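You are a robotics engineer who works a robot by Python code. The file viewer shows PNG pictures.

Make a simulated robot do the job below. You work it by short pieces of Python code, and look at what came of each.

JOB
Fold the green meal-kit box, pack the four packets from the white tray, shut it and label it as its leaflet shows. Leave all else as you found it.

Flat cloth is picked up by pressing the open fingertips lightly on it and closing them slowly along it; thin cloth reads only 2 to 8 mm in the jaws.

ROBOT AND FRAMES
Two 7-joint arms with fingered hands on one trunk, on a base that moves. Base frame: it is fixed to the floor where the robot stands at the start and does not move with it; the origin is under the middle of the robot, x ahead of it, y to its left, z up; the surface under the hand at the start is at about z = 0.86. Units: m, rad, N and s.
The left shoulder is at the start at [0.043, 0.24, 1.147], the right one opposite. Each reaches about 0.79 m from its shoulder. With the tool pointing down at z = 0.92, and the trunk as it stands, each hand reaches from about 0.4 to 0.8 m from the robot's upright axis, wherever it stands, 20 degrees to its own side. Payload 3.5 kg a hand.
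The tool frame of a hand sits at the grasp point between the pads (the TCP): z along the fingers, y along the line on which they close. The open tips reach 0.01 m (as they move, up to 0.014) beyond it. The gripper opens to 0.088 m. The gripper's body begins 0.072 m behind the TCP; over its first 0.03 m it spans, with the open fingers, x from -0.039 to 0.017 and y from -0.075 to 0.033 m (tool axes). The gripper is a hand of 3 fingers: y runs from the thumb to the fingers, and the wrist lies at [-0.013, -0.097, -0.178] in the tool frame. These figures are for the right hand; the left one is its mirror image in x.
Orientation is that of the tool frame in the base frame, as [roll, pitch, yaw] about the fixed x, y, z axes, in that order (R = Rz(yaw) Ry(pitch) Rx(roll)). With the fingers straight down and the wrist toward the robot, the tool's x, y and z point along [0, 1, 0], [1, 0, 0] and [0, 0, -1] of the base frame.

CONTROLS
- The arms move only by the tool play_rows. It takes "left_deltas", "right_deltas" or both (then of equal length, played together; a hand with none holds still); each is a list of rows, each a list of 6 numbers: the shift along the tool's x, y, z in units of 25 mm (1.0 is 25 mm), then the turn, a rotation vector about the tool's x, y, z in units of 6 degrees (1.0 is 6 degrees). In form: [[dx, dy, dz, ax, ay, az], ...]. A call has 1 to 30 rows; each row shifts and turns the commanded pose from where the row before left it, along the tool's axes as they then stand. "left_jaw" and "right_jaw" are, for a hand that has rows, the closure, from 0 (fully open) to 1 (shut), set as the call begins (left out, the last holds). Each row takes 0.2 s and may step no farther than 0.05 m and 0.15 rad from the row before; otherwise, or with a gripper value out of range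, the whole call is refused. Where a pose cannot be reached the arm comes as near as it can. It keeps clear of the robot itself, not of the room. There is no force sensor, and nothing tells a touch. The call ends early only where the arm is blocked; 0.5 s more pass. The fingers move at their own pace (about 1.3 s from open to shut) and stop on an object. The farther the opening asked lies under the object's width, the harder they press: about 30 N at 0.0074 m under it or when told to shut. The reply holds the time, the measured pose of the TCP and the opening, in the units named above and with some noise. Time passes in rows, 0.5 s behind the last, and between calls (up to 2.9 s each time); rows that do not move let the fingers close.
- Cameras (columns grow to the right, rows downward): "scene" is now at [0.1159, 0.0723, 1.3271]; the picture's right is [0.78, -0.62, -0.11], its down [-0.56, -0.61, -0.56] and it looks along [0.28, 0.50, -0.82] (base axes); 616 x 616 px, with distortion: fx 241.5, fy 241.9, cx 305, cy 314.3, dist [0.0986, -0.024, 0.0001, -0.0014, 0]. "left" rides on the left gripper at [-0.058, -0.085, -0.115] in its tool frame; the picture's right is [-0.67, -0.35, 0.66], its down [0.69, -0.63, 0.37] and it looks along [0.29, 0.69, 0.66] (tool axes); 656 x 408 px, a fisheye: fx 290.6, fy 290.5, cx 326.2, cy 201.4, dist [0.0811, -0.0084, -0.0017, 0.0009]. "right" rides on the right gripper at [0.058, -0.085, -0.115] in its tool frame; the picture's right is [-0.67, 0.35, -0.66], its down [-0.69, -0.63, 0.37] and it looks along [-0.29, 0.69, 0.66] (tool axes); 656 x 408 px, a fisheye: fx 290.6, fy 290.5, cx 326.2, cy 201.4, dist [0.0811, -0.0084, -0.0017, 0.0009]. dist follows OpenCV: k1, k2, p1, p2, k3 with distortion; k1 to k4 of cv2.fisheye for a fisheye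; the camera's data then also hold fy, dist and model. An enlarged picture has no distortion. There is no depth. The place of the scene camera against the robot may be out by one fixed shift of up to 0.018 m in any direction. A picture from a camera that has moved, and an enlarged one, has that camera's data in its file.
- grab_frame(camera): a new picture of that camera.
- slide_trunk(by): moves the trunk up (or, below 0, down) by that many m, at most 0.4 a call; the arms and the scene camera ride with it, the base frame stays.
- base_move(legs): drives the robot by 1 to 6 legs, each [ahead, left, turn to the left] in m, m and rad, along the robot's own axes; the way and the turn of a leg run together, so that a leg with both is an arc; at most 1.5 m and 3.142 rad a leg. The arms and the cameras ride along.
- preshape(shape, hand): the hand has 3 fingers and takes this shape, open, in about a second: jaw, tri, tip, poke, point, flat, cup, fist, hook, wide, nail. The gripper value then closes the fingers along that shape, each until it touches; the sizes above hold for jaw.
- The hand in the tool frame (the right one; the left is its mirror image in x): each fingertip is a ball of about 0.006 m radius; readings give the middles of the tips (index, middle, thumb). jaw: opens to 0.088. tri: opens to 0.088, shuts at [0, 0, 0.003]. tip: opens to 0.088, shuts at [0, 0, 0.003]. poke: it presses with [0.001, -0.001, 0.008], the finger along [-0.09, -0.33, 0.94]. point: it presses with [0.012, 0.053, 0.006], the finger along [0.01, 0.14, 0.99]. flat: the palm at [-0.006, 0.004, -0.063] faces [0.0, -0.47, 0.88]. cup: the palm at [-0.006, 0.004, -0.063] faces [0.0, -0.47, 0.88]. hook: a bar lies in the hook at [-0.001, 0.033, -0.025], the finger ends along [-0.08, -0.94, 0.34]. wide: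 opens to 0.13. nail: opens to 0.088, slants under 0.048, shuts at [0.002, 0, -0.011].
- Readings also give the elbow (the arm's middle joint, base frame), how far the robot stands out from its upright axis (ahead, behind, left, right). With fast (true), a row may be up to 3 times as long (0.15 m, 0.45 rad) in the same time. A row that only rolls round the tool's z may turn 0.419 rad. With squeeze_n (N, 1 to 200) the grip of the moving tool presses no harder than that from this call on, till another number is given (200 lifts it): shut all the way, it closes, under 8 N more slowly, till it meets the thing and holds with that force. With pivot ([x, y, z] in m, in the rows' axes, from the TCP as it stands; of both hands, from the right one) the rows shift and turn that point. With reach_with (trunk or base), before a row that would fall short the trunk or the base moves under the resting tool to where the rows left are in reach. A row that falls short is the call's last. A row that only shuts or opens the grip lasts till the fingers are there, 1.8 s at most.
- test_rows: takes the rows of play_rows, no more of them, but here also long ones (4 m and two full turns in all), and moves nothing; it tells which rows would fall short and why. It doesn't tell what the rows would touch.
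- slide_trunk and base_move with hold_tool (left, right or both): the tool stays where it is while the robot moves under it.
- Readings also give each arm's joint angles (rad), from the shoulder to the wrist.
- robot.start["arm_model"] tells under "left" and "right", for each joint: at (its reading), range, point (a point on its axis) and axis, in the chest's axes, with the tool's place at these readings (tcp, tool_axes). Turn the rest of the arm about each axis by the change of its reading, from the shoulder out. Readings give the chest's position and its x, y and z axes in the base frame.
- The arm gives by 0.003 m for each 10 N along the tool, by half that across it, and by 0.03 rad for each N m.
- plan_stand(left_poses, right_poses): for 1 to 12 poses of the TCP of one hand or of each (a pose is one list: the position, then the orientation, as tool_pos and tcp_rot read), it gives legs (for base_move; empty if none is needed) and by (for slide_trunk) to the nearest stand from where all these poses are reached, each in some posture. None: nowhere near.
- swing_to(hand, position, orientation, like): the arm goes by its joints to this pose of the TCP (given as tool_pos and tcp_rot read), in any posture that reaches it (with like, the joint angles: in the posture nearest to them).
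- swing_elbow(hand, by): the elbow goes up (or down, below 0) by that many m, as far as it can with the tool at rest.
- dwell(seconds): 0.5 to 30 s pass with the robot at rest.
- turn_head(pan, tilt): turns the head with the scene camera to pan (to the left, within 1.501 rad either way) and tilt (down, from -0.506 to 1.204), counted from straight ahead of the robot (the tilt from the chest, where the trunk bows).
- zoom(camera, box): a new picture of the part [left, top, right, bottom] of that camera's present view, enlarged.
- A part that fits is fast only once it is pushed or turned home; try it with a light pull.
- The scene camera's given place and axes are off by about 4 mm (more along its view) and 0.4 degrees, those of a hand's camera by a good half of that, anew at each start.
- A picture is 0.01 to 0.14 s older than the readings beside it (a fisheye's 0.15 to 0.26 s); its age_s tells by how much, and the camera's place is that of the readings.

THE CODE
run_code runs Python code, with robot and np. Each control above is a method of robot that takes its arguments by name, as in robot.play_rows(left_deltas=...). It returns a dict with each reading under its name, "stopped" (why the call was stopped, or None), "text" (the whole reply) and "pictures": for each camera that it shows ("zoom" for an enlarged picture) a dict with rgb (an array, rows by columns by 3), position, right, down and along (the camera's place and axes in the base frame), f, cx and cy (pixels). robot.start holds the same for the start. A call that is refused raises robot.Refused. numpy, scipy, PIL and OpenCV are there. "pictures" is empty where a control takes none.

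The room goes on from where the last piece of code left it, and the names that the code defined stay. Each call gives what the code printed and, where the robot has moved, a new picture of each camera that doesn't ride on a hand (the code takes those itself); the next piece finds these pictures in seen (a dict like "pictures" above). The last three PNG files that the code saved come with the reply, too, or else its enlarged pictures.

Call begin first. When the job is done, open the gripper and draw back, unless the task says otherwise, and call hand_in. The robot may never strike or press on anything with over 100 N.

Request:
begin()

```text
The code runs in /workdir/runs/start0.
t: 0.0
left_tool_pos: [0.3276, 0.4565, 1.0721]
left_tcp_rot: [3.142, 0.0, 1.57]
left_width: 0.0875
left_shape: jaw
left_fingertips: [[-0.0055, 0.0493, 0.0023], [0.0087, 0.0494, 0.0028], [0.0, -0.0498, 0.001]]
left_joint angles: [-0.496, 1.323, 1.112, 2.229, 2.063, -1.737, 0.878]
left_elbow: [-0.0129, 0.5365, 1.1155]
right_tool_pos: [0.4605, 0.0834, 1.0718]
right_tcp_rot: [-3.141, 0.0, 1.572]
right_width: 0.0874
right_shape: jaw
right_fingertips: [[0.0049, 0.0493, 0.0023], [-0.0085, 0.0505, 0.0025], [0.0009, -0.0501, 0.0011]]
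right_joint angles: [2.243, 0.51, -1.613, 1.738, -2.169, 1.564, -1.852]
right_elbow: [0.3303, -0.2101, 1.325]
trunk travel left (down, up): [-0.225, 0.23]
robot x, y, heading: [0.0028, -0.0012, -0.002]
stands out: [0.524, 0.233, 0.596, 0.295]
chest position: [0.0153, 0.0023, 1.1482]
chest axes: [[0.9899, -0.0003, -0.1418], [0.0, 1.0, -0.002], [0.1418, 0.0019, 0.9899]]
head pan, tilt: [0.904, 0.881]
at 0 s; pictures: scene
```

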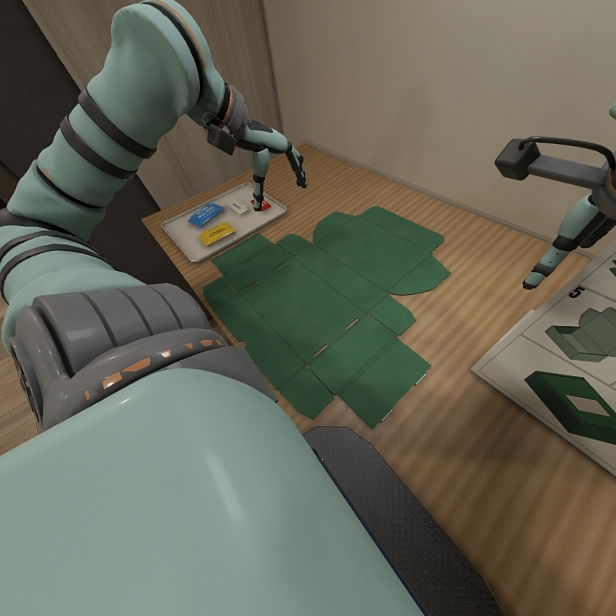

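```python
from PIL import Image
import cv2, os
print(robot.start.keys())
print(robot.start['arm_model'])
def save(p,name): Image.fromarray(p['rgb']).save(name)
r=robot.grab_frame(camera='left'); print(r['text']); save(r['pictures']['left'],'l.png')
print({k:v for k,v in r['pictures']['left'].items() if k!='rgb'})
r=robot.grab_frame(camera='right'); save(r['pictures']['right'],'r.png')
r=robot.turn_head(pan=0.0,tilt=0.85); print(r['text'])
```

```text
dict_keys(['stopped', 'text', 't', 'left_tool_pos', 'left_tcp_rot', 'left_width', 'left_shape', 'left_fingertips', 'left_joint angles', 'left_elbow', 'right_tool_pos', 'right_tcp_rot', 'right_width', 'right_shape', 'right_fingertips', 'right_joint angles', 'right_elbow', 'trunk travel left (down, up)', 'robot x, y, heading', 'stands out', 'chest position', 'chest axes', 'head pan, tilt', 'pictures', 'arm_model'])
{'left': {'at': [-0.4955, 1.32279, 1.11195, 2.22826, 2.06315, -1.7373, 0.87773], 'range': [[-1.15192, 2.96706], [-0.40143, 2.56563], [-2.56563, 2.56563], [0.03491, 2.51327], [-2.86234, 2.86234], [-2.86234, 2.86234], [-3.00197, 3.00197]], 'point': [[0.0374, 0.1708, 0.0013], [0.0279, 0.2374, 0.0037], [0.0055, 0.3234, -0.013], [-0.025, 0.5328, -0.035], [0.051, 0.5291, 0.0235], [0.1961, 0.4636, 0.135], [0.2352, 0.4637, 0.0962]], 'axis': [[0.0009, -0.9548, -0.2974], [0.8806, 0.1417, -0.4522], [0.2476, -0.9512, 0.1843], [0.6106, 0.0055, -0.7919], [-0.7467, 0.337, -0.5734], [-0.8247, -0.5521, -0.1228], [-0.7101, -0.0019, 0.7041]], 'slides': [False, False, False, False, False, False, False], 'tcp': [0.3175, 0.4514, -0.0272], 'tool_axes': [[0.0009, 1.0, 0.0035], [0.9897, -0.0014, 0.1434], [0.1434, 0.0034, -0.9897]]}, 'right': {'at': [2.2431, 0.50929, -1.61338, 1.73905, -2.16857, 1.56347, -1.85145], 'range': [[-1.15192, 2.96706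], [-0.40143, 2.56563], [-2.56563, 2.56563], [0.03491, 2.51327], [-2.86234, 2.86234], [-2.86234, 2.86234], [-3.00197, 3.00197]], 'point': [[0.0375, -0.1753, 0.0006], [0.053, -0.2332, 0.0314], [0.122, -0.2349, 0.0897], [0.2885, -0.2112, 0.22], [0.3165, -0.12, 0.2099], [0.3279, 0.0651, 0.1516], [0.3669, 0.0652, 0.1128]], 'axis': [[-0.0004, -0.9559, 0.2937], [0.6244, -0.2296, -0.7466], [0.764, -0.0195, 0.6449], [-0.6169, 0.2708, 0.739], [0.0584, 0.9521, -0.3001], [-0.2319, 0.2426, -0.942], [0.7094, 0.0029, -0.7048]], 'slides': [False, False, False, False, False, False, False], 'tcp': [0.4491, 0.0784, -0.0106], 'tool_axes': [[-0.0009, 1.0, 0.0031], [0.9898, 0.0005, 0.1423], [0.1423, 0.0032, -0.9898]]}}
taken
{'position': array([0.242 , 0.3976, 1.1878]), 'right': array([-0.3503, -0.6705, -0.6541]), 'down': array([-0.6285,  0.686 , -0.3667]), 'along': array([ 0.6946,  0.2826, -0.6617]), 'f': 290.6, 'cx': 326.2, 'cy': 201.4, 'fy': 290.5, 'dist': array([ 0.0811, -0.0084, -0.0017,  0.0009]), 'model': 'fisheye', 'age_s': 0.213}
t: 1.6
left_tool_pos: [0.3276, 0.4561, 1.0723]
left_tcp_rot: [-3.14, 0.001, 1.57]
left_width: 0.0875
left_shape: jaw
left_fingertips: [[-0.0055, 0.0493, 0.0023], [0.0087, 0.0494, 0.0028], [0.0, -0.0498, 0.001]]
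left_joint angles: [-0.496, 1.325, 1.112, 2.229, 2.065, -1.738, 0.88]
left_elbow: [-0.0129, 0.5365, 1.1155]
right_tool_pos: [0.4609, 0.0835, 1.0717]
right_tcp_rot: [-3.141, 0.002, 1.572]
right_width: 0.0874
right_shape: jaw
right_fingertips: [[0.0049, 0.0493, 0.0023], [-0.0085, 0.0505, 0.0025], [0.0009, -0.0501, 0.0011]]
right_joint angles: [2.243, 0.508, -1.614, 1.737, -2.168, 1.564, -1.854]
right_elbow: [0.3333, -0.2058, 1.3238]
trunk travel left (down, up): [-0.225, 0.23]
robot x, y, heading: [0.0028, -0.0012, -0.002]
stands out: [0.524, 0.233, 0.596, 0.294]
chest position: [0.0154, 0.0022, 1.1482]
chest axes: [[0.9899, -0.0003, -0.1419], [0.0, 1.0, -0.002], [0.1419, 0.0019, 0.9899]]
head pan, tilt: [0.002, 0.852]
at 2 s; pictures: scene, l.png, r.png
```

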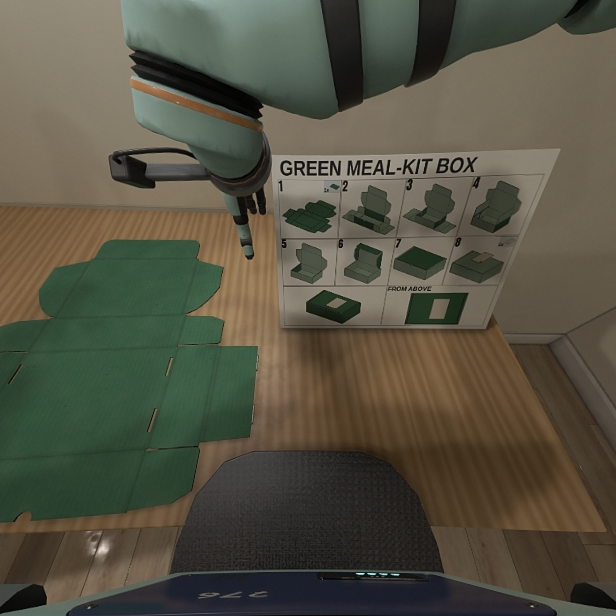

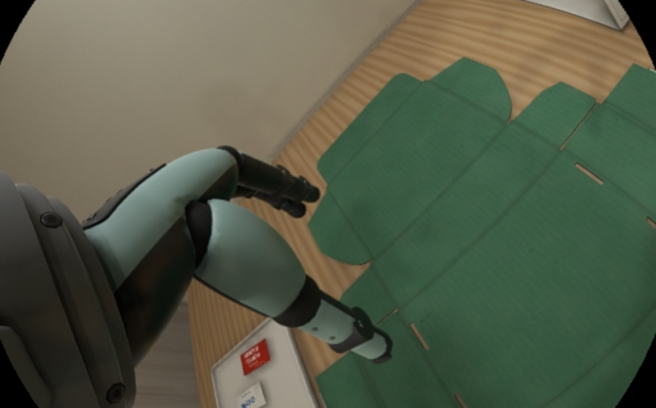

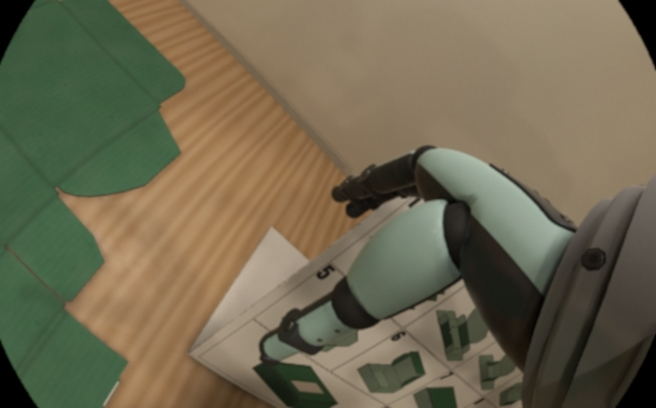

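```python
r=robot.zoom(camera='scene',box=[270,140,570,340]); save(r['pictures']['zoom'],'z1.png'); print(r['text'],r['pictures']['zoom']['rgb'].shape)
r=robot.zoom(camera='scene',box=[275,170,410,290]); save(r['pictures']['zoom'],'z2.png')
r=robot.zoom(camera='scene',box=[395,170,545,290]); save(r['pictures']['zoom'],'z3.png')
```

```text
2.19 times; it has an f, cx and cy of its own (616, 616, 3)
at 2 s; pictures: z1.png, z2.png, z3.png
```

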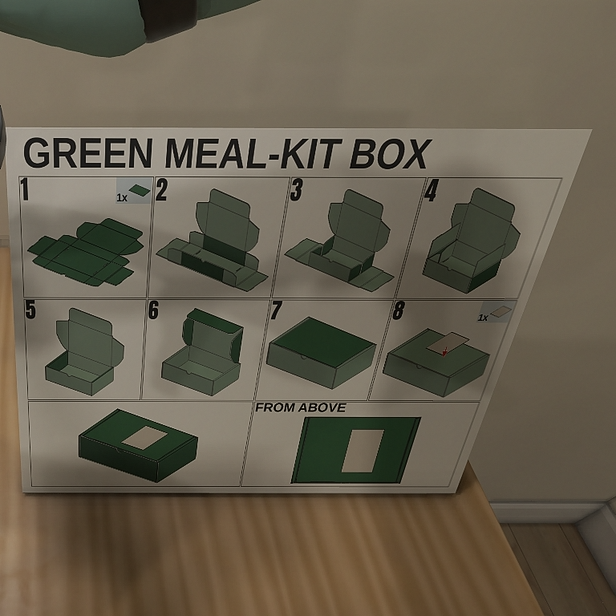

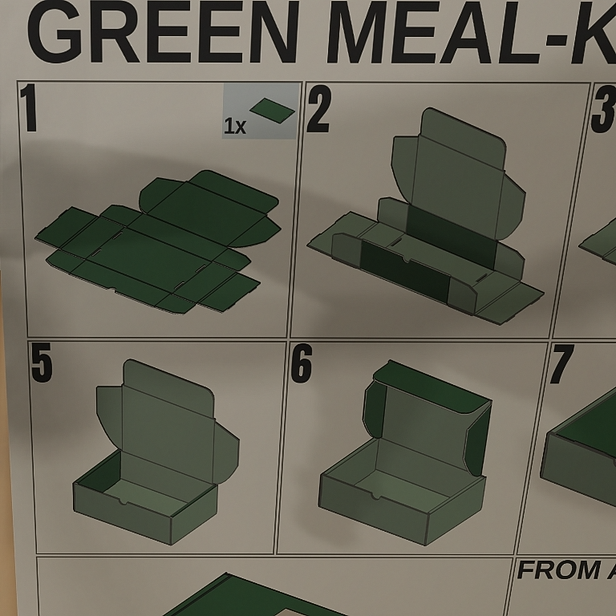

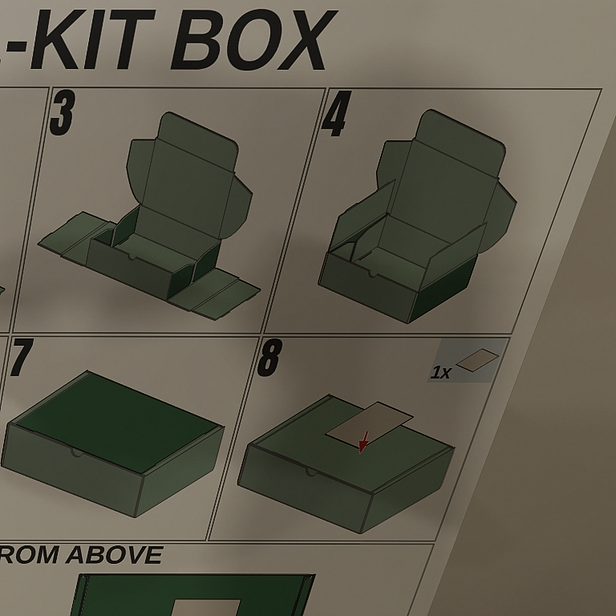

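```python
r=robot.zoom(camera='scene',box=[280,255,380,335]); save(r['pictures']['zoom'],'z1.png')
r=robot.zoom(camera='scene',box=[390,255,490,335]); save(r['pictures']['zoom'],'z2.png')
r=robot.zoom(camera='scene',box=[335,175,435,245]); save(r['pictures']['zoom'],'z3.png')
```

```text
at 2 s; pictures: z1.png, z2.png, z3.png
```

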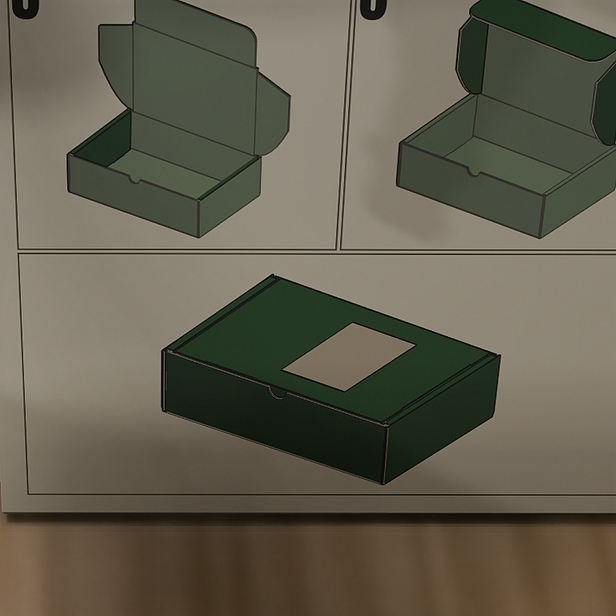

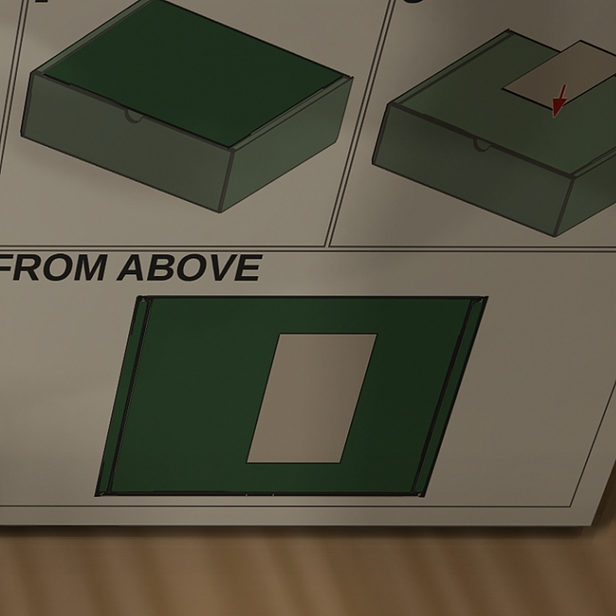

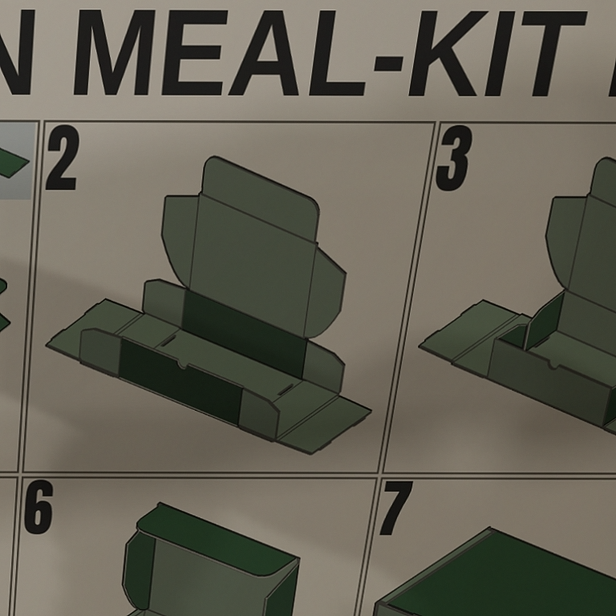

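```python
r=robot.turn_head(pan=0.95,tilt=0.7)
r=robot.zoom(camera='scene',box=[140,180,330,370]); save(r['pictures']['zoom'],'z1.png')
r=robot.zoom(camera='scene',box=[190,210,490,510]); save(r['pictures']['zoom'],'z2.png')
```

```text
at 3 s; pictures: scene, z1.png, z2.png
```

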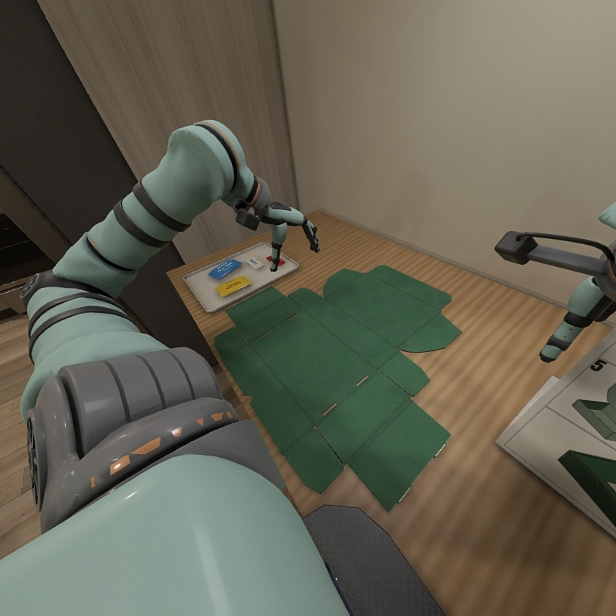

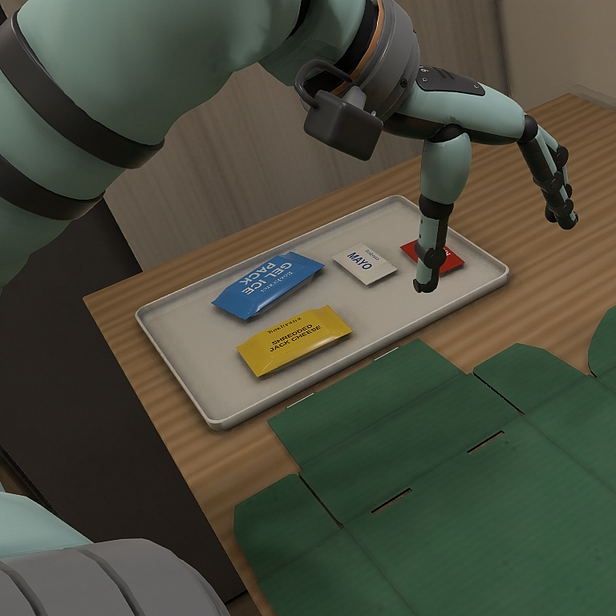

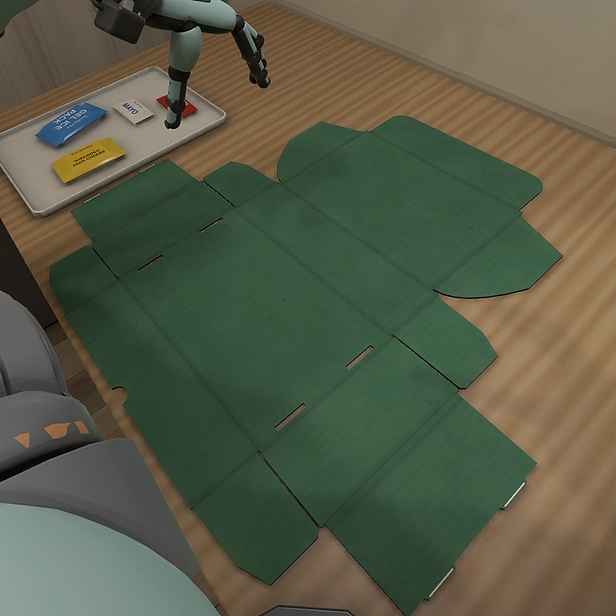

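```python
r=robot.turn_head(pan=-0.8,tilt=0.6); save(robot.grab_frame(camera='scene')['pictures']['scene'],'a.png')
r=robot.turn_head(pan=1.5,tilt=0.5); save(robot.grab_frame(camera='scene')['pictures']['scene'],'b.png')
r=robot.turn_head(pan=0.3,tilt=0.9)
```

```text
at 10 s; pictures: scene, a.png, b.png
```

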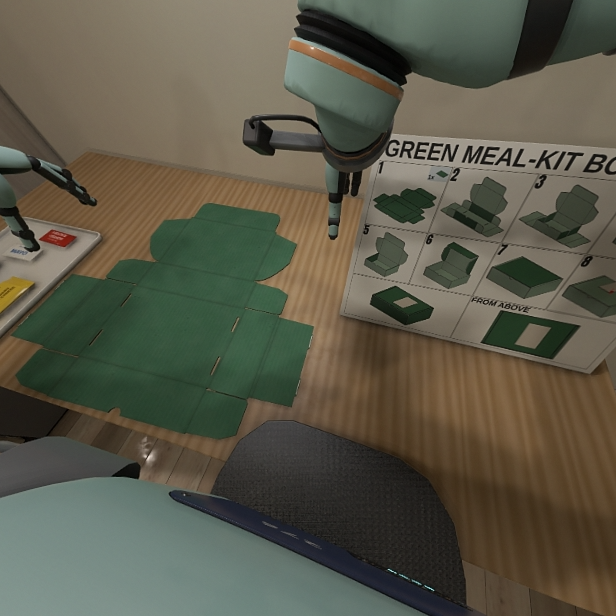

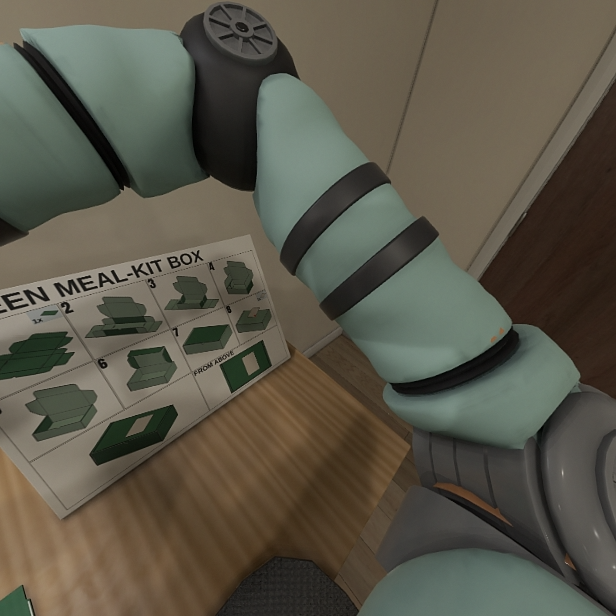

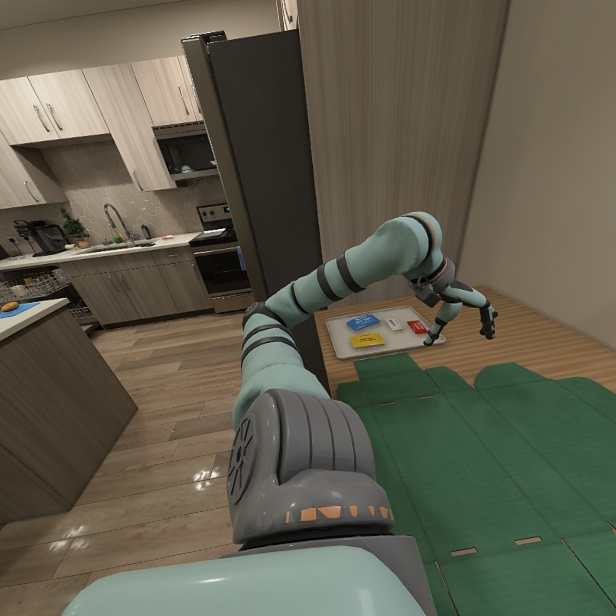

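```python
from scipy.spatial.transform import Rotation as Rot
from PIL import ImageDraw
def Kof(p): return np.array([[p['f'],0,p['cx']],[0,p.get('fy',p['f']),p['cy']],[0,0,1.]])
def Rc(p): return np.array([p['right'],p['down'],p['along']]).T
def proj(p,P):
    P=np.atleast_2d(np.array(P,float)); Q=(P-np.array(p['position']))@Rc(p)
    d=p.get('dist',None); z=np.maximum(Q[:,2],1e-4)
    x=Q[:,0]/z; y=Q[:,1]/z
    if d is not None and p.get('model')=='fisheye':
        rr=np.hypot(Q[:,0],Q[:,1])+1e-12; th=np.arctan2(rr,Q[:,2]); td=th*(1+d[0]*th**2+d[1]*th**4+d[2]*th**6+d[3]*th**8)
        x=Q[:,0]/rr*td; y=Q[:,1]/rr*td
    elif d is not None:
        r2=x*x+y*y; k=1+d[0]*r2+d[1]*r2**2+d[4]*r2**3
        x,y=x*k+2*d[2]*x*y+d[3]*(r2+2*x*x), y*k+d[2]*(r2+2*y*y)+2*d[3]*x*y
        x=np.where(r2>4.0,99,x)
    if p.get('model')!='fisheye': x=np.where(Q[:,2]<1e-3,99,x)
    return np.stack([p['f']*x+p['cx'],p.get('fy',p['f'])*y+p['cy']],1)
def ray(p,u,v):
    d=p.get('dist',None); pt=np.array([[[u,v]]],float)
    if d is None: x,y=(u-p['cx'])/p['f'],(v-p['cy'])/p.get('fy',p['f'])
    elif p.get('model')=='fisheye': x,y=cv2.fisheye.undistortPoints(pt,Kof(p),np.array(d,float))[0,0]
    else: x,y=cv2.undistortPointsIter(pt,Kof(p),np.array(d,float),None,None,(3,100,1e-9))[0,0]
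    w=Rc(p)@np.array([x,y,1]); return w/np.linalg.norm(w)
def hit(p,u,v,z=0.86,ax=2):
    w=ray(p,u,v); o=np.array(p['position']); return o+w*(z-o[ax])/w[ax]
def tri(obs):
    A=np.zeros((3,3));b=np.zeros(3)
    for p,u,v in obs:
        w=ray(p,u,v);M=np.eye(3)-np.outer(w,w);A+=M;b+=M@np.array(p['position'])
    X=np.linalg.solve(A,b)
    return X,[np.linalg.norm(np.cross(ray(p,u,v),X-np.array(p['position']))) for p,u,v in obs]
def ortho(p,z,xr,yr,s=0.001,name=None,grid=0.05,gain=1.0):
    xs=np.arange(xr[1],xr[0],-s); ys=np.arange(yr[1],yr[0],-s)
    X,Y=np.meshgrid(xs,ys,indexing='ij'); uv=proj(p,np.stack([X.ravel(),Y.ravel(),np.full(X.size,z)],1)).astype(np.float32)
    im=cv2.remap(p['rgb'],uv[:,0].reshape(X.shape),uv[:,1].reshape(X.shape),cv2.INTER_CUBIC)
    im=np.clip(im*gain,0,255).astype(np.uint8)
    I=Image.fromarray(im)
    if grid:
        D=ImageDraw.Draw(I)
        for x in np.arange(np.ceil(xr[0]/grid)*grid,xr[1],grid):
            v=(xr[1]-x)/s; D.line([(0,v),(8,v)],fill=(255,255,0)); D.text((10,v-5),'%.2f'%x,fill=(255,255,0))
            for y in np.arange(np.ceil(yr[0]/grid)*grid,yr[1],grid):
                u=(yr[1]-y)/s; D.line([(u-2,v),(u+2,v)],fill=(255,255,0)); D.line([(u,v-2),(u,v+2)],fill=(255,255,0))
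        for y in np.arange(np.ceil(yr[0]/grid)*grid,yr[1],grid):
            u=(yr[1]-y)/s; D.text((u-12,2),'%.2f'%y,fill=(255,255,0))
    if name: I.save(name)
    return im
def G(c='scene'): return robot.grab_frame(camera=c)['pictures'][c]
p=G(); print({k:v for k,v in p.items() if k!='rgb'})
ortho(p,0.86,(0.1,0.85),(-0.4,0.95),0.00125,'o.png',gain=1.4)
print(robot.slide_trunk(by=0.2)['text'])
```

```text
{'position': array([0.1441, 0.0287, 1.3216]), 'right': array([ 0.2951, -0.9546, -0.0404]), 'down': array([-0.8281, -0.2344, -0.5092]), 'along': array([ 0.4766,  0.1837, -0.8597]), 'f': 241.5, 'cx': 305.0, 'cy': 314.3, 'fy': 241.9, 'dist': array([ 0.0986, -0.024 ,  0.0001, -0.0014,  0.    ]), 'model': 'radial', 'age_s': 0.027}
t: 12.6
left_tool_pos: [0.3269, 0.4562, 1.1638]
left_tcp_rot: [3.137, 0.002, 1.57]
left_width: 0.0875
left_shape: jaw
left_fingertips: [[-0.0055, 0.0493, 0.0023], [0.0087, 0.0494, 0.0028], [0.0, -0.0498, 0.001]]
left_joint angles: [-0.604, 1.445, 1.018, 2.164, 1.988, -1.56, 0.826]
left_elbow: [-0.0294, 0.5354, 1.2421]
right_tool_pos: [0.4621, 0.0821, 1.1623]
right_tcp_rot: [3.141, 0.004, 1.571]
right_width: 0.0875
right_shape: jaw
right_fingertips: [[0.0049, 0.0493, 0.0023], [-0.0085, 0.0505, 0.0025], [0.0009, -0.0501, 0.0011]]
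right_joint angles: [2.211, 0.463, -1.719, 1.644, -2.051, 1.408, -1.855]
right_elbow: [0.2986, -0.1956, 1.429]
trunk travel left (down, up): [-0.317, 0.138]
robot x, y, heading: [0.0028, -0.0012, -0.002]
stands out: [0.524, 0.233, 0.602, 0.294]
chest position: [-0.0116, 0.0023, 1.2387]
chest axes: [[0.9985, -0.0001, -0.0549], [0.0, 1.0, -0.002], [0.0549, 0.002, 0.9985]]
head pan, tilt: [0.302, 0.899]
stopped: the arm was blocked (the scanner: something stands in the trunk's way); the commanded pose is now the measured one
at 13 s; pictures: scene, o.png
```

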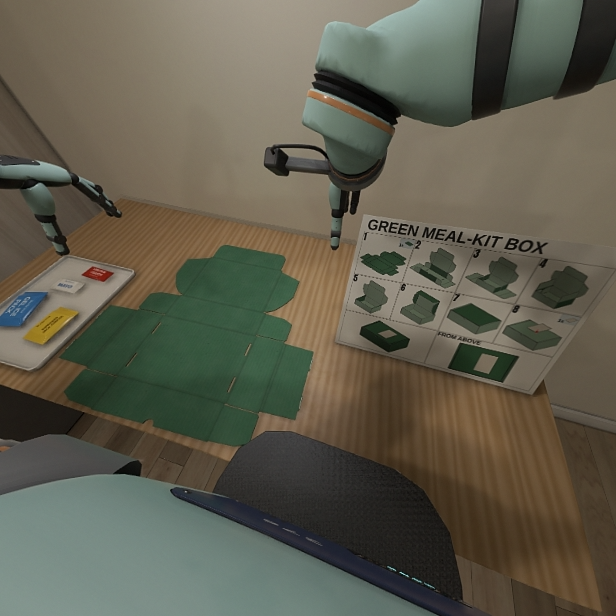

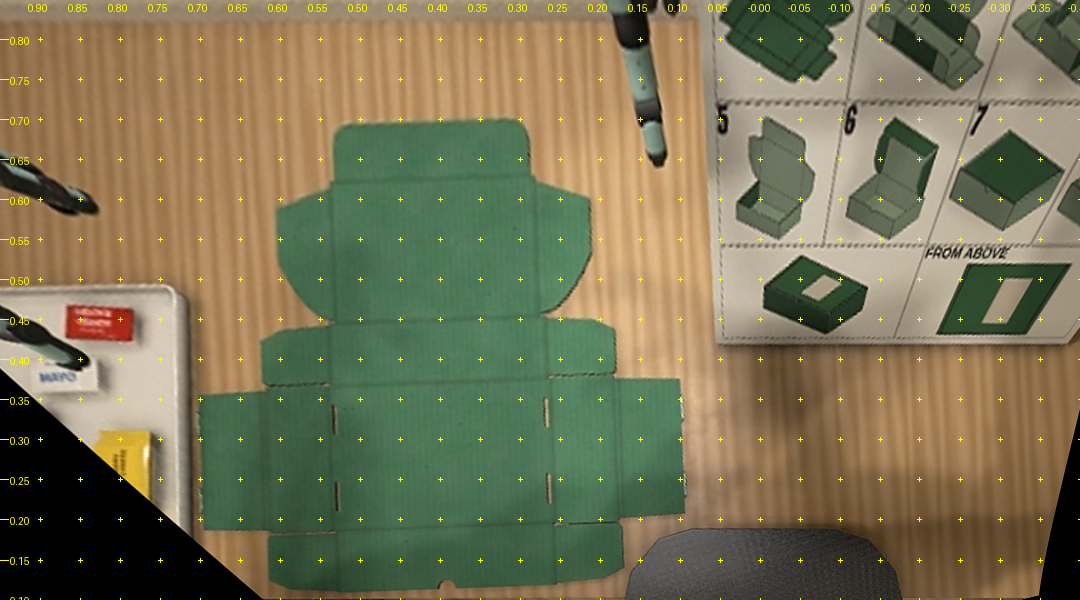

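```python
P0=G()
r=robot.base_move(legs=[[-0.25,0,0]]); print(r['text'])
P1=G()
ortho(P1,0.86,(0.0,0.9),(-0.6,1.2),0.0015,'o.png',gain=1.4)
```

```text
t: 14.9
left_tool_pos: [0.0712, 0.458, 1.1643]
left_tcp_rot: [3.136, 0.002, 1.578]
left_width: 0.0875
left_shape: jaw
left_fingertips: [[-0.0055, 0.0493, 0.0023], [0.0087, 0.0494, 0.0028], [0.0, -0.0498, 0.001]]
left_joint angles: [-0.604, 1.445, 1.023, 2.162, 1.993, -1.564, 0.826]
left_elbow: [-0.2842, 0.5386, 1.2413]
right_tool_pos: [0.2074, 0.0865, 1.1643]
right_tcp_rot: [3.134, 0.002, 1.58]
right_width: 0.0875
right_shape: jaw
right_fingertips: [[0.0049, 0.0493, 0.0023], [-0.0085, 0.0505, 0.0025], [0.0009, -0.0501, 0.0011]]
right_joint angles: [2.213, 0.464, -1.717, 1.646, -2.051, 1.408, -1.857]
right_elbow: [0.049, -0.1939, 1.4306]
trunk travel left (down, up): [-0.315, 0.14]
robot x, y, heading: [-0.2506, -0.0009, 0.004]
stands out: [0.521, 0.249, 0.602, 0.294]
chest position: [-0.2635, 0.0019, 1.2386]
chest axes: [[0.9986, 0.0095, -0.0529], [-0.0097, 1.0, -0.002], [0.0528, 0.0025, 0.9986]]
head pan, tilt: [0.302, 0.899]
at 15 s; pictures: scene, o.png
```

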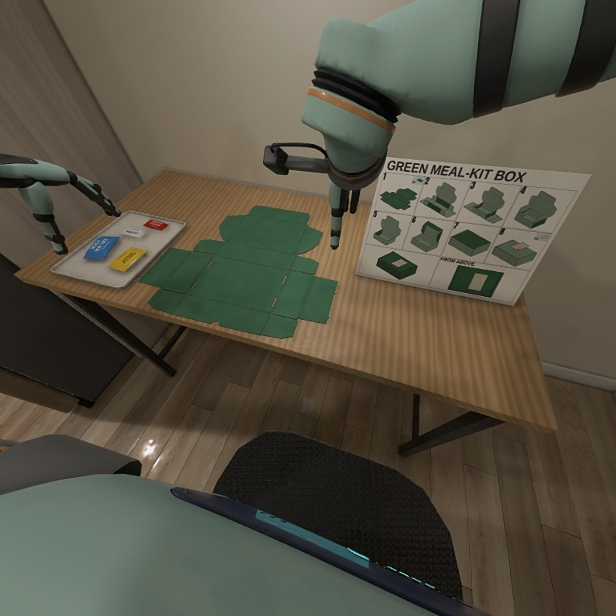

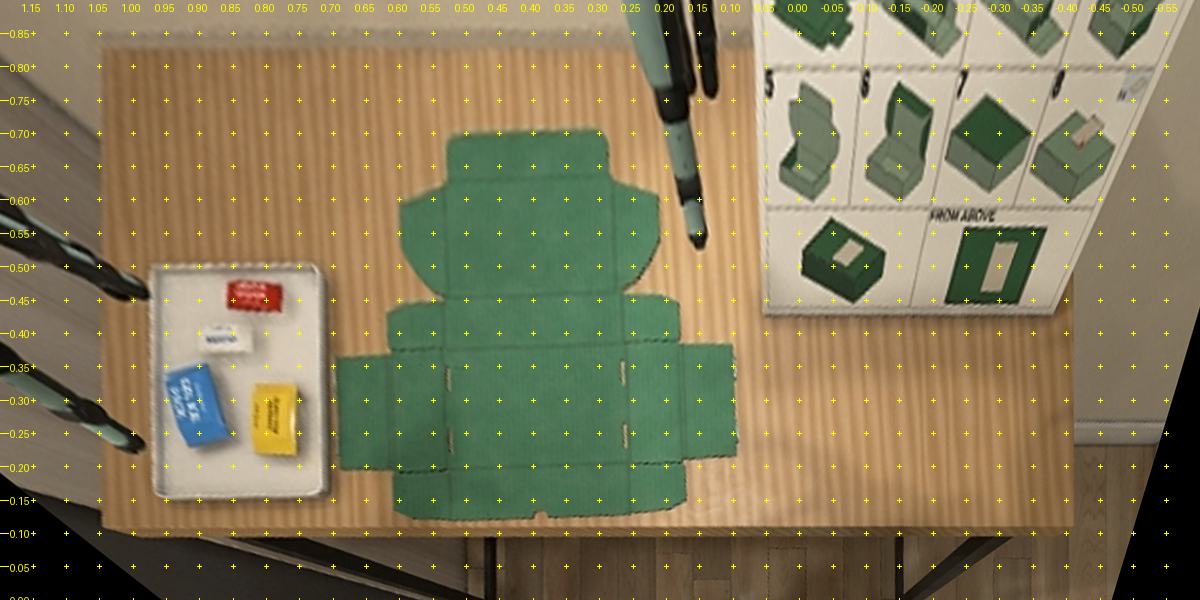

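```python
r=robot.base_move(legs=[[0,0.40,0]]); print(r['text'])
r=robot.slide_trunk(by=0.12); print(r['text'])
r=robot.turn_head(pan=-0.4,tilt=0.7)
P2=G()
save(G('right'),'r.png'); save(G('left'),'l.png')
```

```text
t: 18.1
left_tool_pos: [0.0762, 0.8559, 1.164]
left_tcp_rot: [3.139, 0.003, 1.57]
left_width: 0.0875
left_shape: jaw
left_fingertips: [[-0.0055, 0.0493, 0.0023], [0.0087, 0.0494, 0.0028], [0.0, -0.0498, 0.001]]
left_joint angles: [-0.602, 1.447, 1.023, 2.162, 1.993, -1.564, 0.827]
left_elbow: [-0.2795, 0.9368, 1.24]
right_tool_pos: [0.2091, 0.4829, 1.1643]
right_tcp_rot: [3.14, 0.004, 1.571]
right_width: 0.0875
right_shape: jaw
right_fingertips: [[0.0049, 0.0493, 0.0023], [-0.0085, 0.0505, 0.0025], [0.0009, -0.0501, 0.0011]]
right_joint angles: [2.213, 0.464, -1.717, 1.646, -2.049, 1.408, -1.857]
right_elbow: [0.0451, 0.1996, 1.4301]
trunk travel left (down, up): [-0.315, 0.14]
robot x, y, heading: [-0.2507, 0.3986, -0.006]
stands out: [0.524, 0.248, 0.603, 0.293]
chest position: [-0.2624, 0.4031, 1.2408]
chest axes: [[0.9985, -0.0007, -0.0551], [0.0005, 1.0, -0.0028], [0.0551, 0.0028, 0.9985]]
head pan, tilt: [0.302, 0.899]
t: 20.1
left_tool_pos: [0.0765, 0.8562, 1.2839]
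left_tcp_rot: [3.14, 0.002, 1.568]
left_width: 0.0875
left_shape: jaw
left_fingertips: [[-0.0055, 0.0493, 0.0023], [0.0087, 0.0494, 0.0028], [0.0, -0.0498, 0.001]]
left_joint angles: [-0.586, 1.504, 0.918, 2.121, 1.963, -1.513, 0.815]
left_elbow: [-0.285, 0.9407, 1.373]
right_tool_pos: [0.2092, 0.4816, 1.2812]
right_tcp_rot: [3.14, 0.004, 1.571]
right_width: 0.0875
right_shape: jaw
right_fingertips: [[0.0049, 0.0493, 0.0023], [-0.0085, 0.0505, 0.0025], [0.0009, -0.0501, 0.0011]]
right_joint angles: [2.217, 0.419, -1.817, 1.58, -1.929, 1.279, -1.855]
right_elbow: [0.0233, 0.213, 1.5642]
trunk travel left (down, up): [-0.435, 0.02]
robot x, y, heading: [-0.2507, 0.3985, -0.006]
stands out: [0.524, 0.248, 0.605, 0.295]
chest position: [-0.2785, 0.4024, 1.3599]
chest axes: [[1.0, -0.0006, -0.0033], [0.0006, 1.0, -0.0022], [0.0033, 0.0022, 1.0]]
head pan, tilt: [0.302, 0.899]
at 22 s; pictures: scene, r.png, l.png
```

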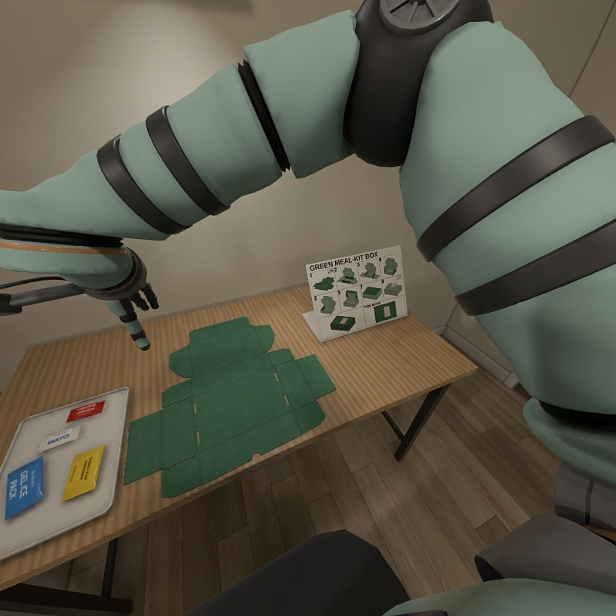

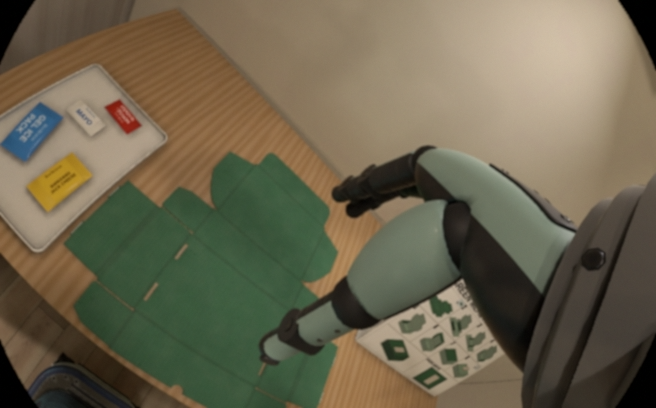

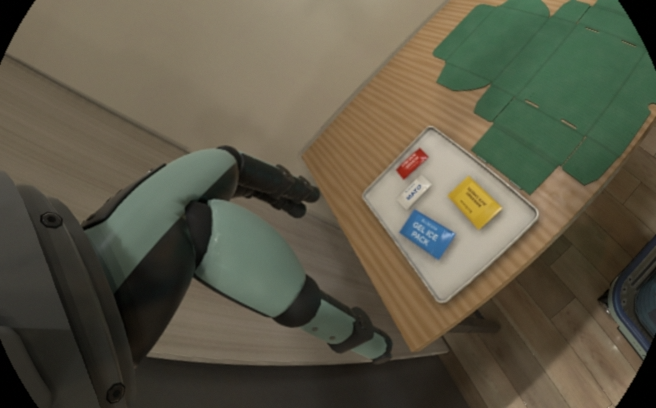

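```python
def Z(box,name,c='scene',gain=1.0):
    p=robot.zoom(camera=c,box=box)['pictures']['zoom']
    Image.fromarray(np.clip(p['rgb']*gain,0,255).astype(np.uint8)).save(name); return p
Z([270,230,430,390],'z1.png')
Z([0,360,210,570],'z2.png')
```

```text
at 22 s; pictures: z1.png, z2.png
```

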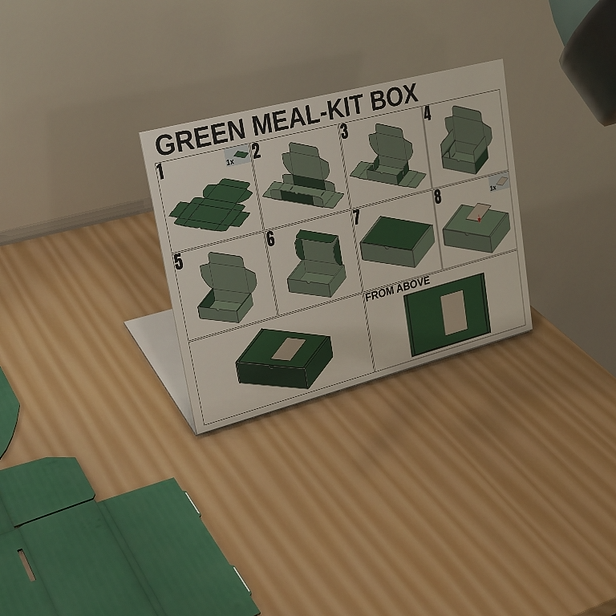

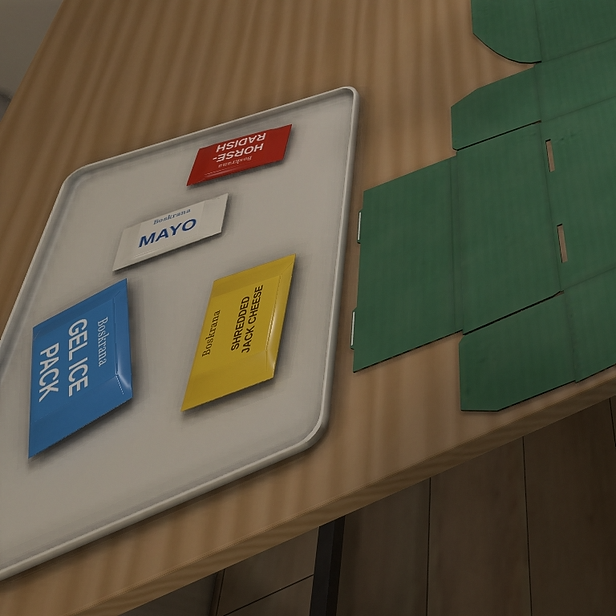

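```python
from scipy.spatial.transform import Slerp
S={'last':None}; CMD={}
def upd(r):
    if 'left_tool_pos' in r: S['last']=r
    return r
def meas(h,r=None):
    r=r or S['last']; return np.array(r[h+'_tool_pos']),Rot.from_euler('xyz',r[h+'_tcp_rot']).as_matrix()
def sync(*hs):
    for h in (hs or ('left','right')): CMD[h]=meas(h)
def brief(r=None):
    r=r or S['last']
    for h in('left','right'):
        p,R=meas(h,r); c=CMD.get(h,(p,R))
        print(h[0],np.round(p,4),'err',np.round((p-c[0])*1000,1),'aerr %.3f'%Rot.from_matrix(R@c[1].T).magnitude(),'w',r[h+'_width'],'z',np.round(R[:,2],2),'y',np.round(R[:,1],2),'elb',np.round(r[h+'_elbow'],2),'q',np.round(r[h+'_joint angles'],2))
    if r['stopped']: print('STOPPED',r['stopped'])
def frame(z,y):
    z=np.array(z,float);z/=np.linalg.norm(z);y=np.array(y,float);y-=z*(y@z);y/=np.linalg.norm(y)
    return np.array([np.cross(y,z),y,z]).T
RD=frame([0,0,-1],[1,0,0])
def rz(a): return Rot.from_euler('z',a,degrees=True).as_matrix()
def ry(a): return Rot.from_euler('y',a,degrees=True).as_matrix()
def rx(a): return Rot.from_euler('x',a,degrees=True).as_matrix()
def eul(R): return Rot.from_matrix(R).as_euler('xyz').tolist()
def interp(a,b,n):
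    rv=Rot.from_matrix(a[1].T@b[1]).as_rotvec()
    return [(a[0]+(b[0]-a[0])*k/n, a[1]@Rot.from_rotvec(rv*k/n).as_matrix()) for k in range(1,n+1)]
def nsteps(a,b,step,astep):
    return max(1,int(np.ceil(np.linalg.norm(b[0]-a[0])/step-1e-6)),int(np.ceil(Rot.from_matrix(a[1].T@b[1]).magnitude()/astep-1e-6)))
def torows(a,poses):
    rows=[]
    for b in poses:
        rows.append(list(a[1].T@(b[0]-a[0])/0.025)+list(Rot.from_matrix(a[1].T@b[1]).as_rotvec()/np.radians(6))); a=b
    return [[float(x) for x in r] for r in rows]
def dense(L,Rr,step,astep):
    W={}
    if L is not None: W['left']=L
    if Rr is not None: W['right']=Rr
    n=max(len(w) for w in W.values()); out={h:[] for h in W}; cur={h:CMD[h] for h in W}
    for i in range(n):
        tg={}
        for h,w in W.items():
            t=w[min(i,len(w)-1)]
            tg[h]=(cur[h][0] if t[0] is None else np.array(t[0],float), cur[h][1] if t[1] is None else t[1])
        k=max(nsteps(cur[h],tg[h],step,astep) for h in W)
        for h in W: out[h]+=interp(cur[h],tg[h],k); cur[h]=tg[h]
    return out
def go(L=None,R=None,step=0.03,astep=0.12,lj=None,rj=None,quiet=False,**kw):
    out=dense(L,R,step,astep); n=len(next(iter(out.values())))
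    for i in range(0,n,30):
        a=dict(kw)
        for h in out: a[h+'_deltas']=torows(CMD[h],out[h][i:i+30])
        if lj is not None: a['left_jaw']=lj
        if rj is not None: a['right_jaw']=rj
        r=upd(robot.play_rows(**a))
        for h in out: CMD[h]=out[h][i:i+30][-1]
        if r['stopped']:
            brief(r); sync(*out.keys()); return False
    if not quiet: brief(r)
    return True
def test(L=None,R=None,step=0.2,astep=0.6):
    out=dense(L,R,step,astep)
    r=robot.test_rows(**{h+'_deltas':torows(CMD[h],out[h]) for h in out}); print(r['text']); return r
def swing(h,p,R,like=None):
    a=dict(hand=h,position=[float(x) for x in p],orientation=eul(R))
    if like is not None: a['like']=[float(x) for x in like]
    r=upd(robot.swing_to(**a)); CMD[h]=(np.array(p,float),R)
    if r['stopped']: brief(r); sync(h)
    return r
upd(robot.dwell(seconds=0.5)); sync(); brief()
test(R=[([0.25,0.05,1.30],RD)])
```

```text
l [0.0766 0.8559 1.2839] err [0. 0. 0.] aerr 0.000 w 0.0875 z [ 0. -0. -1.] y [ 1. -0.  0.] elb [-0.28  0.94  1.37] q [-0.59  1.5   0.92  2.12  1.96 -1.52  0.82]
r [0.2095 0.4824 1.2841] err [0. 0. 0.] aerr 0.000 w 0.0875 z [ 0. -0. -1.] y [1. 0. 0.] elb [0.02 0.21 1.56] q [ 2.22  0.42 -1.82  1.58 -1.93  1.28 -1.86]
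every row is in reach
right fingertips at the last pose, as now bent (base frame): [[0.297, 0.054, 1.299], [0.298, 0.04, 1.298], [0.198, 0.049, 1.3]]
at 22 s; pictures: scene
```

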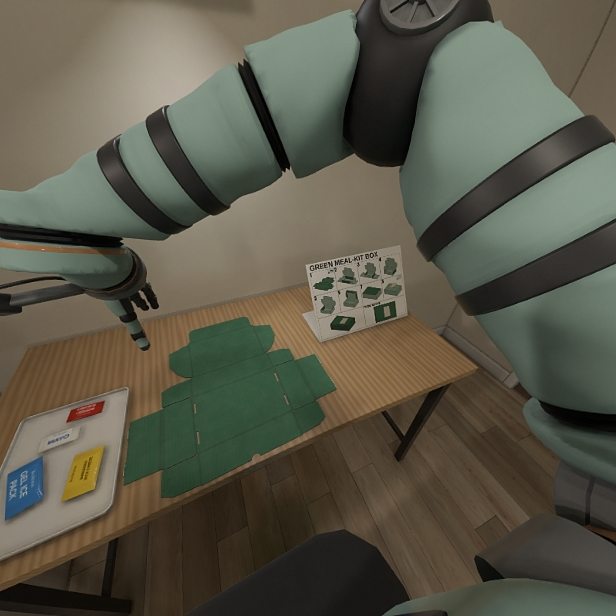

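```python
go(R=[([0.30,0.20,1.30],RD)])
test(R=[([0.42,0.15,1.30],rz(-40)@frame([0.2,0,-1],[1,0,0]))])
go(R=[([0.42,0.15,1.30],rz(-40)@frame([0.2,0,-1],[1,0,0]))])
save(G('right'),'r.png')
upd(robot.turn_head(pan=0.0,tilt=0.8))
```

```text
l [0.0767 0.8541 1.2834] err [ 0.1 -1.8 -0.5] aerr 0.000 w 0.0875 z [ 0. -0. -1.] y [ 1. -0.  0.] elb [-0.28  0.94  1.37] q [-0.59  1.5   0.92  2.12  1.97 -1.52  0.81]
r [0.2975 0.1982 1.301 ] err [-2.5 -1.8  1. ] aerr 0.003 w 0.0875 z [ 0. -0. -1.] y [1. 0. 0.] elb [-0.02  0.01  1.54] q [ 2.08  1.1  -1.97  1.7  -1.88  1.04 -2.37]
every row is in reach
right fingertips at the last pose, as now bent (base frame): [[0.458, 0.122, 1.309], [0.45, 0.11, 1.308], [0.38, 0.181, 1.29]]
l [0.0763 0.8543 1.2834] err [-0.3 -1.6 -0.5] aerr 0.000 w 0.0875 z [ 0. -0. -1.] y [ 1. -0.  0.] elb [-0.29  0.94  1.37] q [-0.59  1.5   0.92  2.12  1.97 -1.52  0.81]
r [0.4182 0.1498 1.3021] err [-1.8 -0.2  2.1] aerr 0.006 w 0.0875 z [ 0.14 -0.13 -0.98] y [ 0.75 -0.63  0.19] elb [0.05 0.11 1.51] q [ 1.98  0.68 -2.1   1.03 -2.04  1.32 -2.02]
at 28 s; pictures: scene, r.png
```

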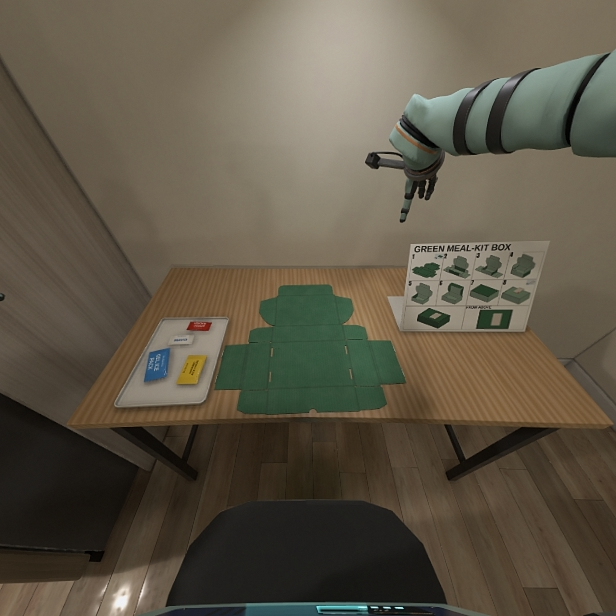

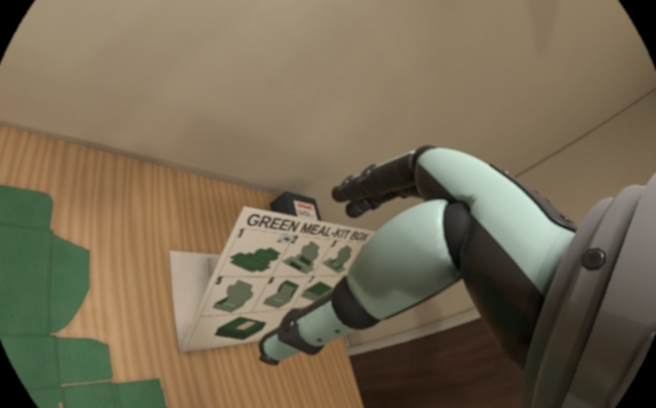

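```python
r=upd(robot.base_move(legs=[[0.17,-0.1,0]])); sync(); brief()
Rv=rz(-50)@frame([0.05,0,-1],[1,0,0])
test(R=[([0.58,0.02,1.30],Rv)])
go(R=[([0.58,0.02,1.30],Rv)])
pr1=G('right'); save(pr1,'r.png')
```

```text
l [0.2463 0.7533 1.2853] err [0. 0. 0.] aerr 0.000 w 0.0875 z [-0.  0. -1.] y [ 1.  0. -0.] elb [-0.12  0.84  1.37] q [-0.59  1.5   0.92  2.12  1.97 -1.52  0.81]
r [0.5917 0.0496 1.2997] err [0. 0. 0.] aerr 0.000 w 0.0875 z [ 0.15 -0.12 -0.98] y [ 0.75 -0.63  0.2 ] elb [0.22 0.01 1.51] q [ 1.98  0.69 -2.1   1.04 -2.04  1.31 -2.  ]
every row is in reach
right fingertips at the last pose, as now bent (base frame): [[0.612, -0.014, 1.302], [0.602, -0.024, 1.301], [0.545, 0.058, 1.298]]
l [0.2443 0.7546 1.2842] err [-2.   1.3 -1.1] aerr 0.005 w 0.0875 z [ 0. -0. -1.] y [1. 0. 0.] elb [-0.12  0.84  1.37] q [-0.59  1.5   0.92  2.12  1.97 -1.52  0.81]
r [0.5775 0.0194 1.2995] err [-2.5 -0.6 -0.5] aerr 0.004 w 0.0875 z [ 0.03 -0.04 -1.  ] y [ 0.64 -0.77  0.05] elb [0.22 0.01 1.5 ] q [ 1.95  0.68 -2.09  0.87 -1.9   1.47 -2.15]
at 31 s; pictures: scene, r.png
```

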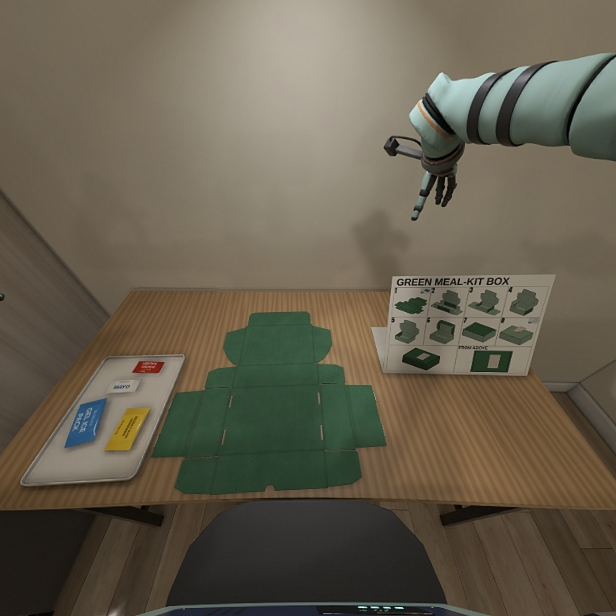

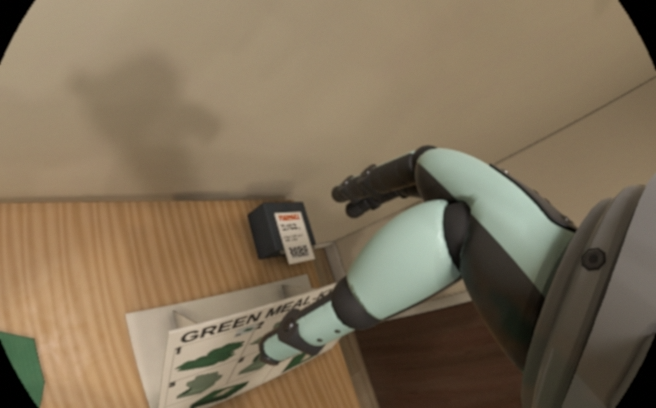

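```python
zl1=Z([230,180,340,290],'z1.png','right')
go(R=[([0.62,-0.12,1.30],rz(-40)@frame([0.0,0,-1],[1,0,0]))],reach_with='base')
pr2=G('right'); save(pr2,'r.png'); print(S['last']['robot x, y, heading'])
```

```text
l [0.3314 0.7544 1.2845] err [85.1  1.1 -0.8] aerr 0.005 w 0.0875 z [ 0. -0. -1.] y [1. 0. 0.] elb [-0.03  0.84  1.37] q [-0.59  1.5   0.92  2.12  1.97 -1.52  0.81]
r [ 0.6018 -0.0641  1.3039] err [-18.2  55.9   3.9] aerr 0.074 w 0.0875 z [ 0.01 -0.02 -1.  ] y [ 0.72 -0.7   0.02] elb [ 0.25 -0.09  1.53] q [ 2.03  1.08 -2.11  1.32 -1.98  1.34 -2.12]
STOPPED stopped in row 4 (right hand): the arm was blocked (the scanner: something stands in the base's way); the commanded pose is now the measured one
[0.0035, 0.2957, 0.005]
at 38 s; pictures: scene, z1.png, r.png
```

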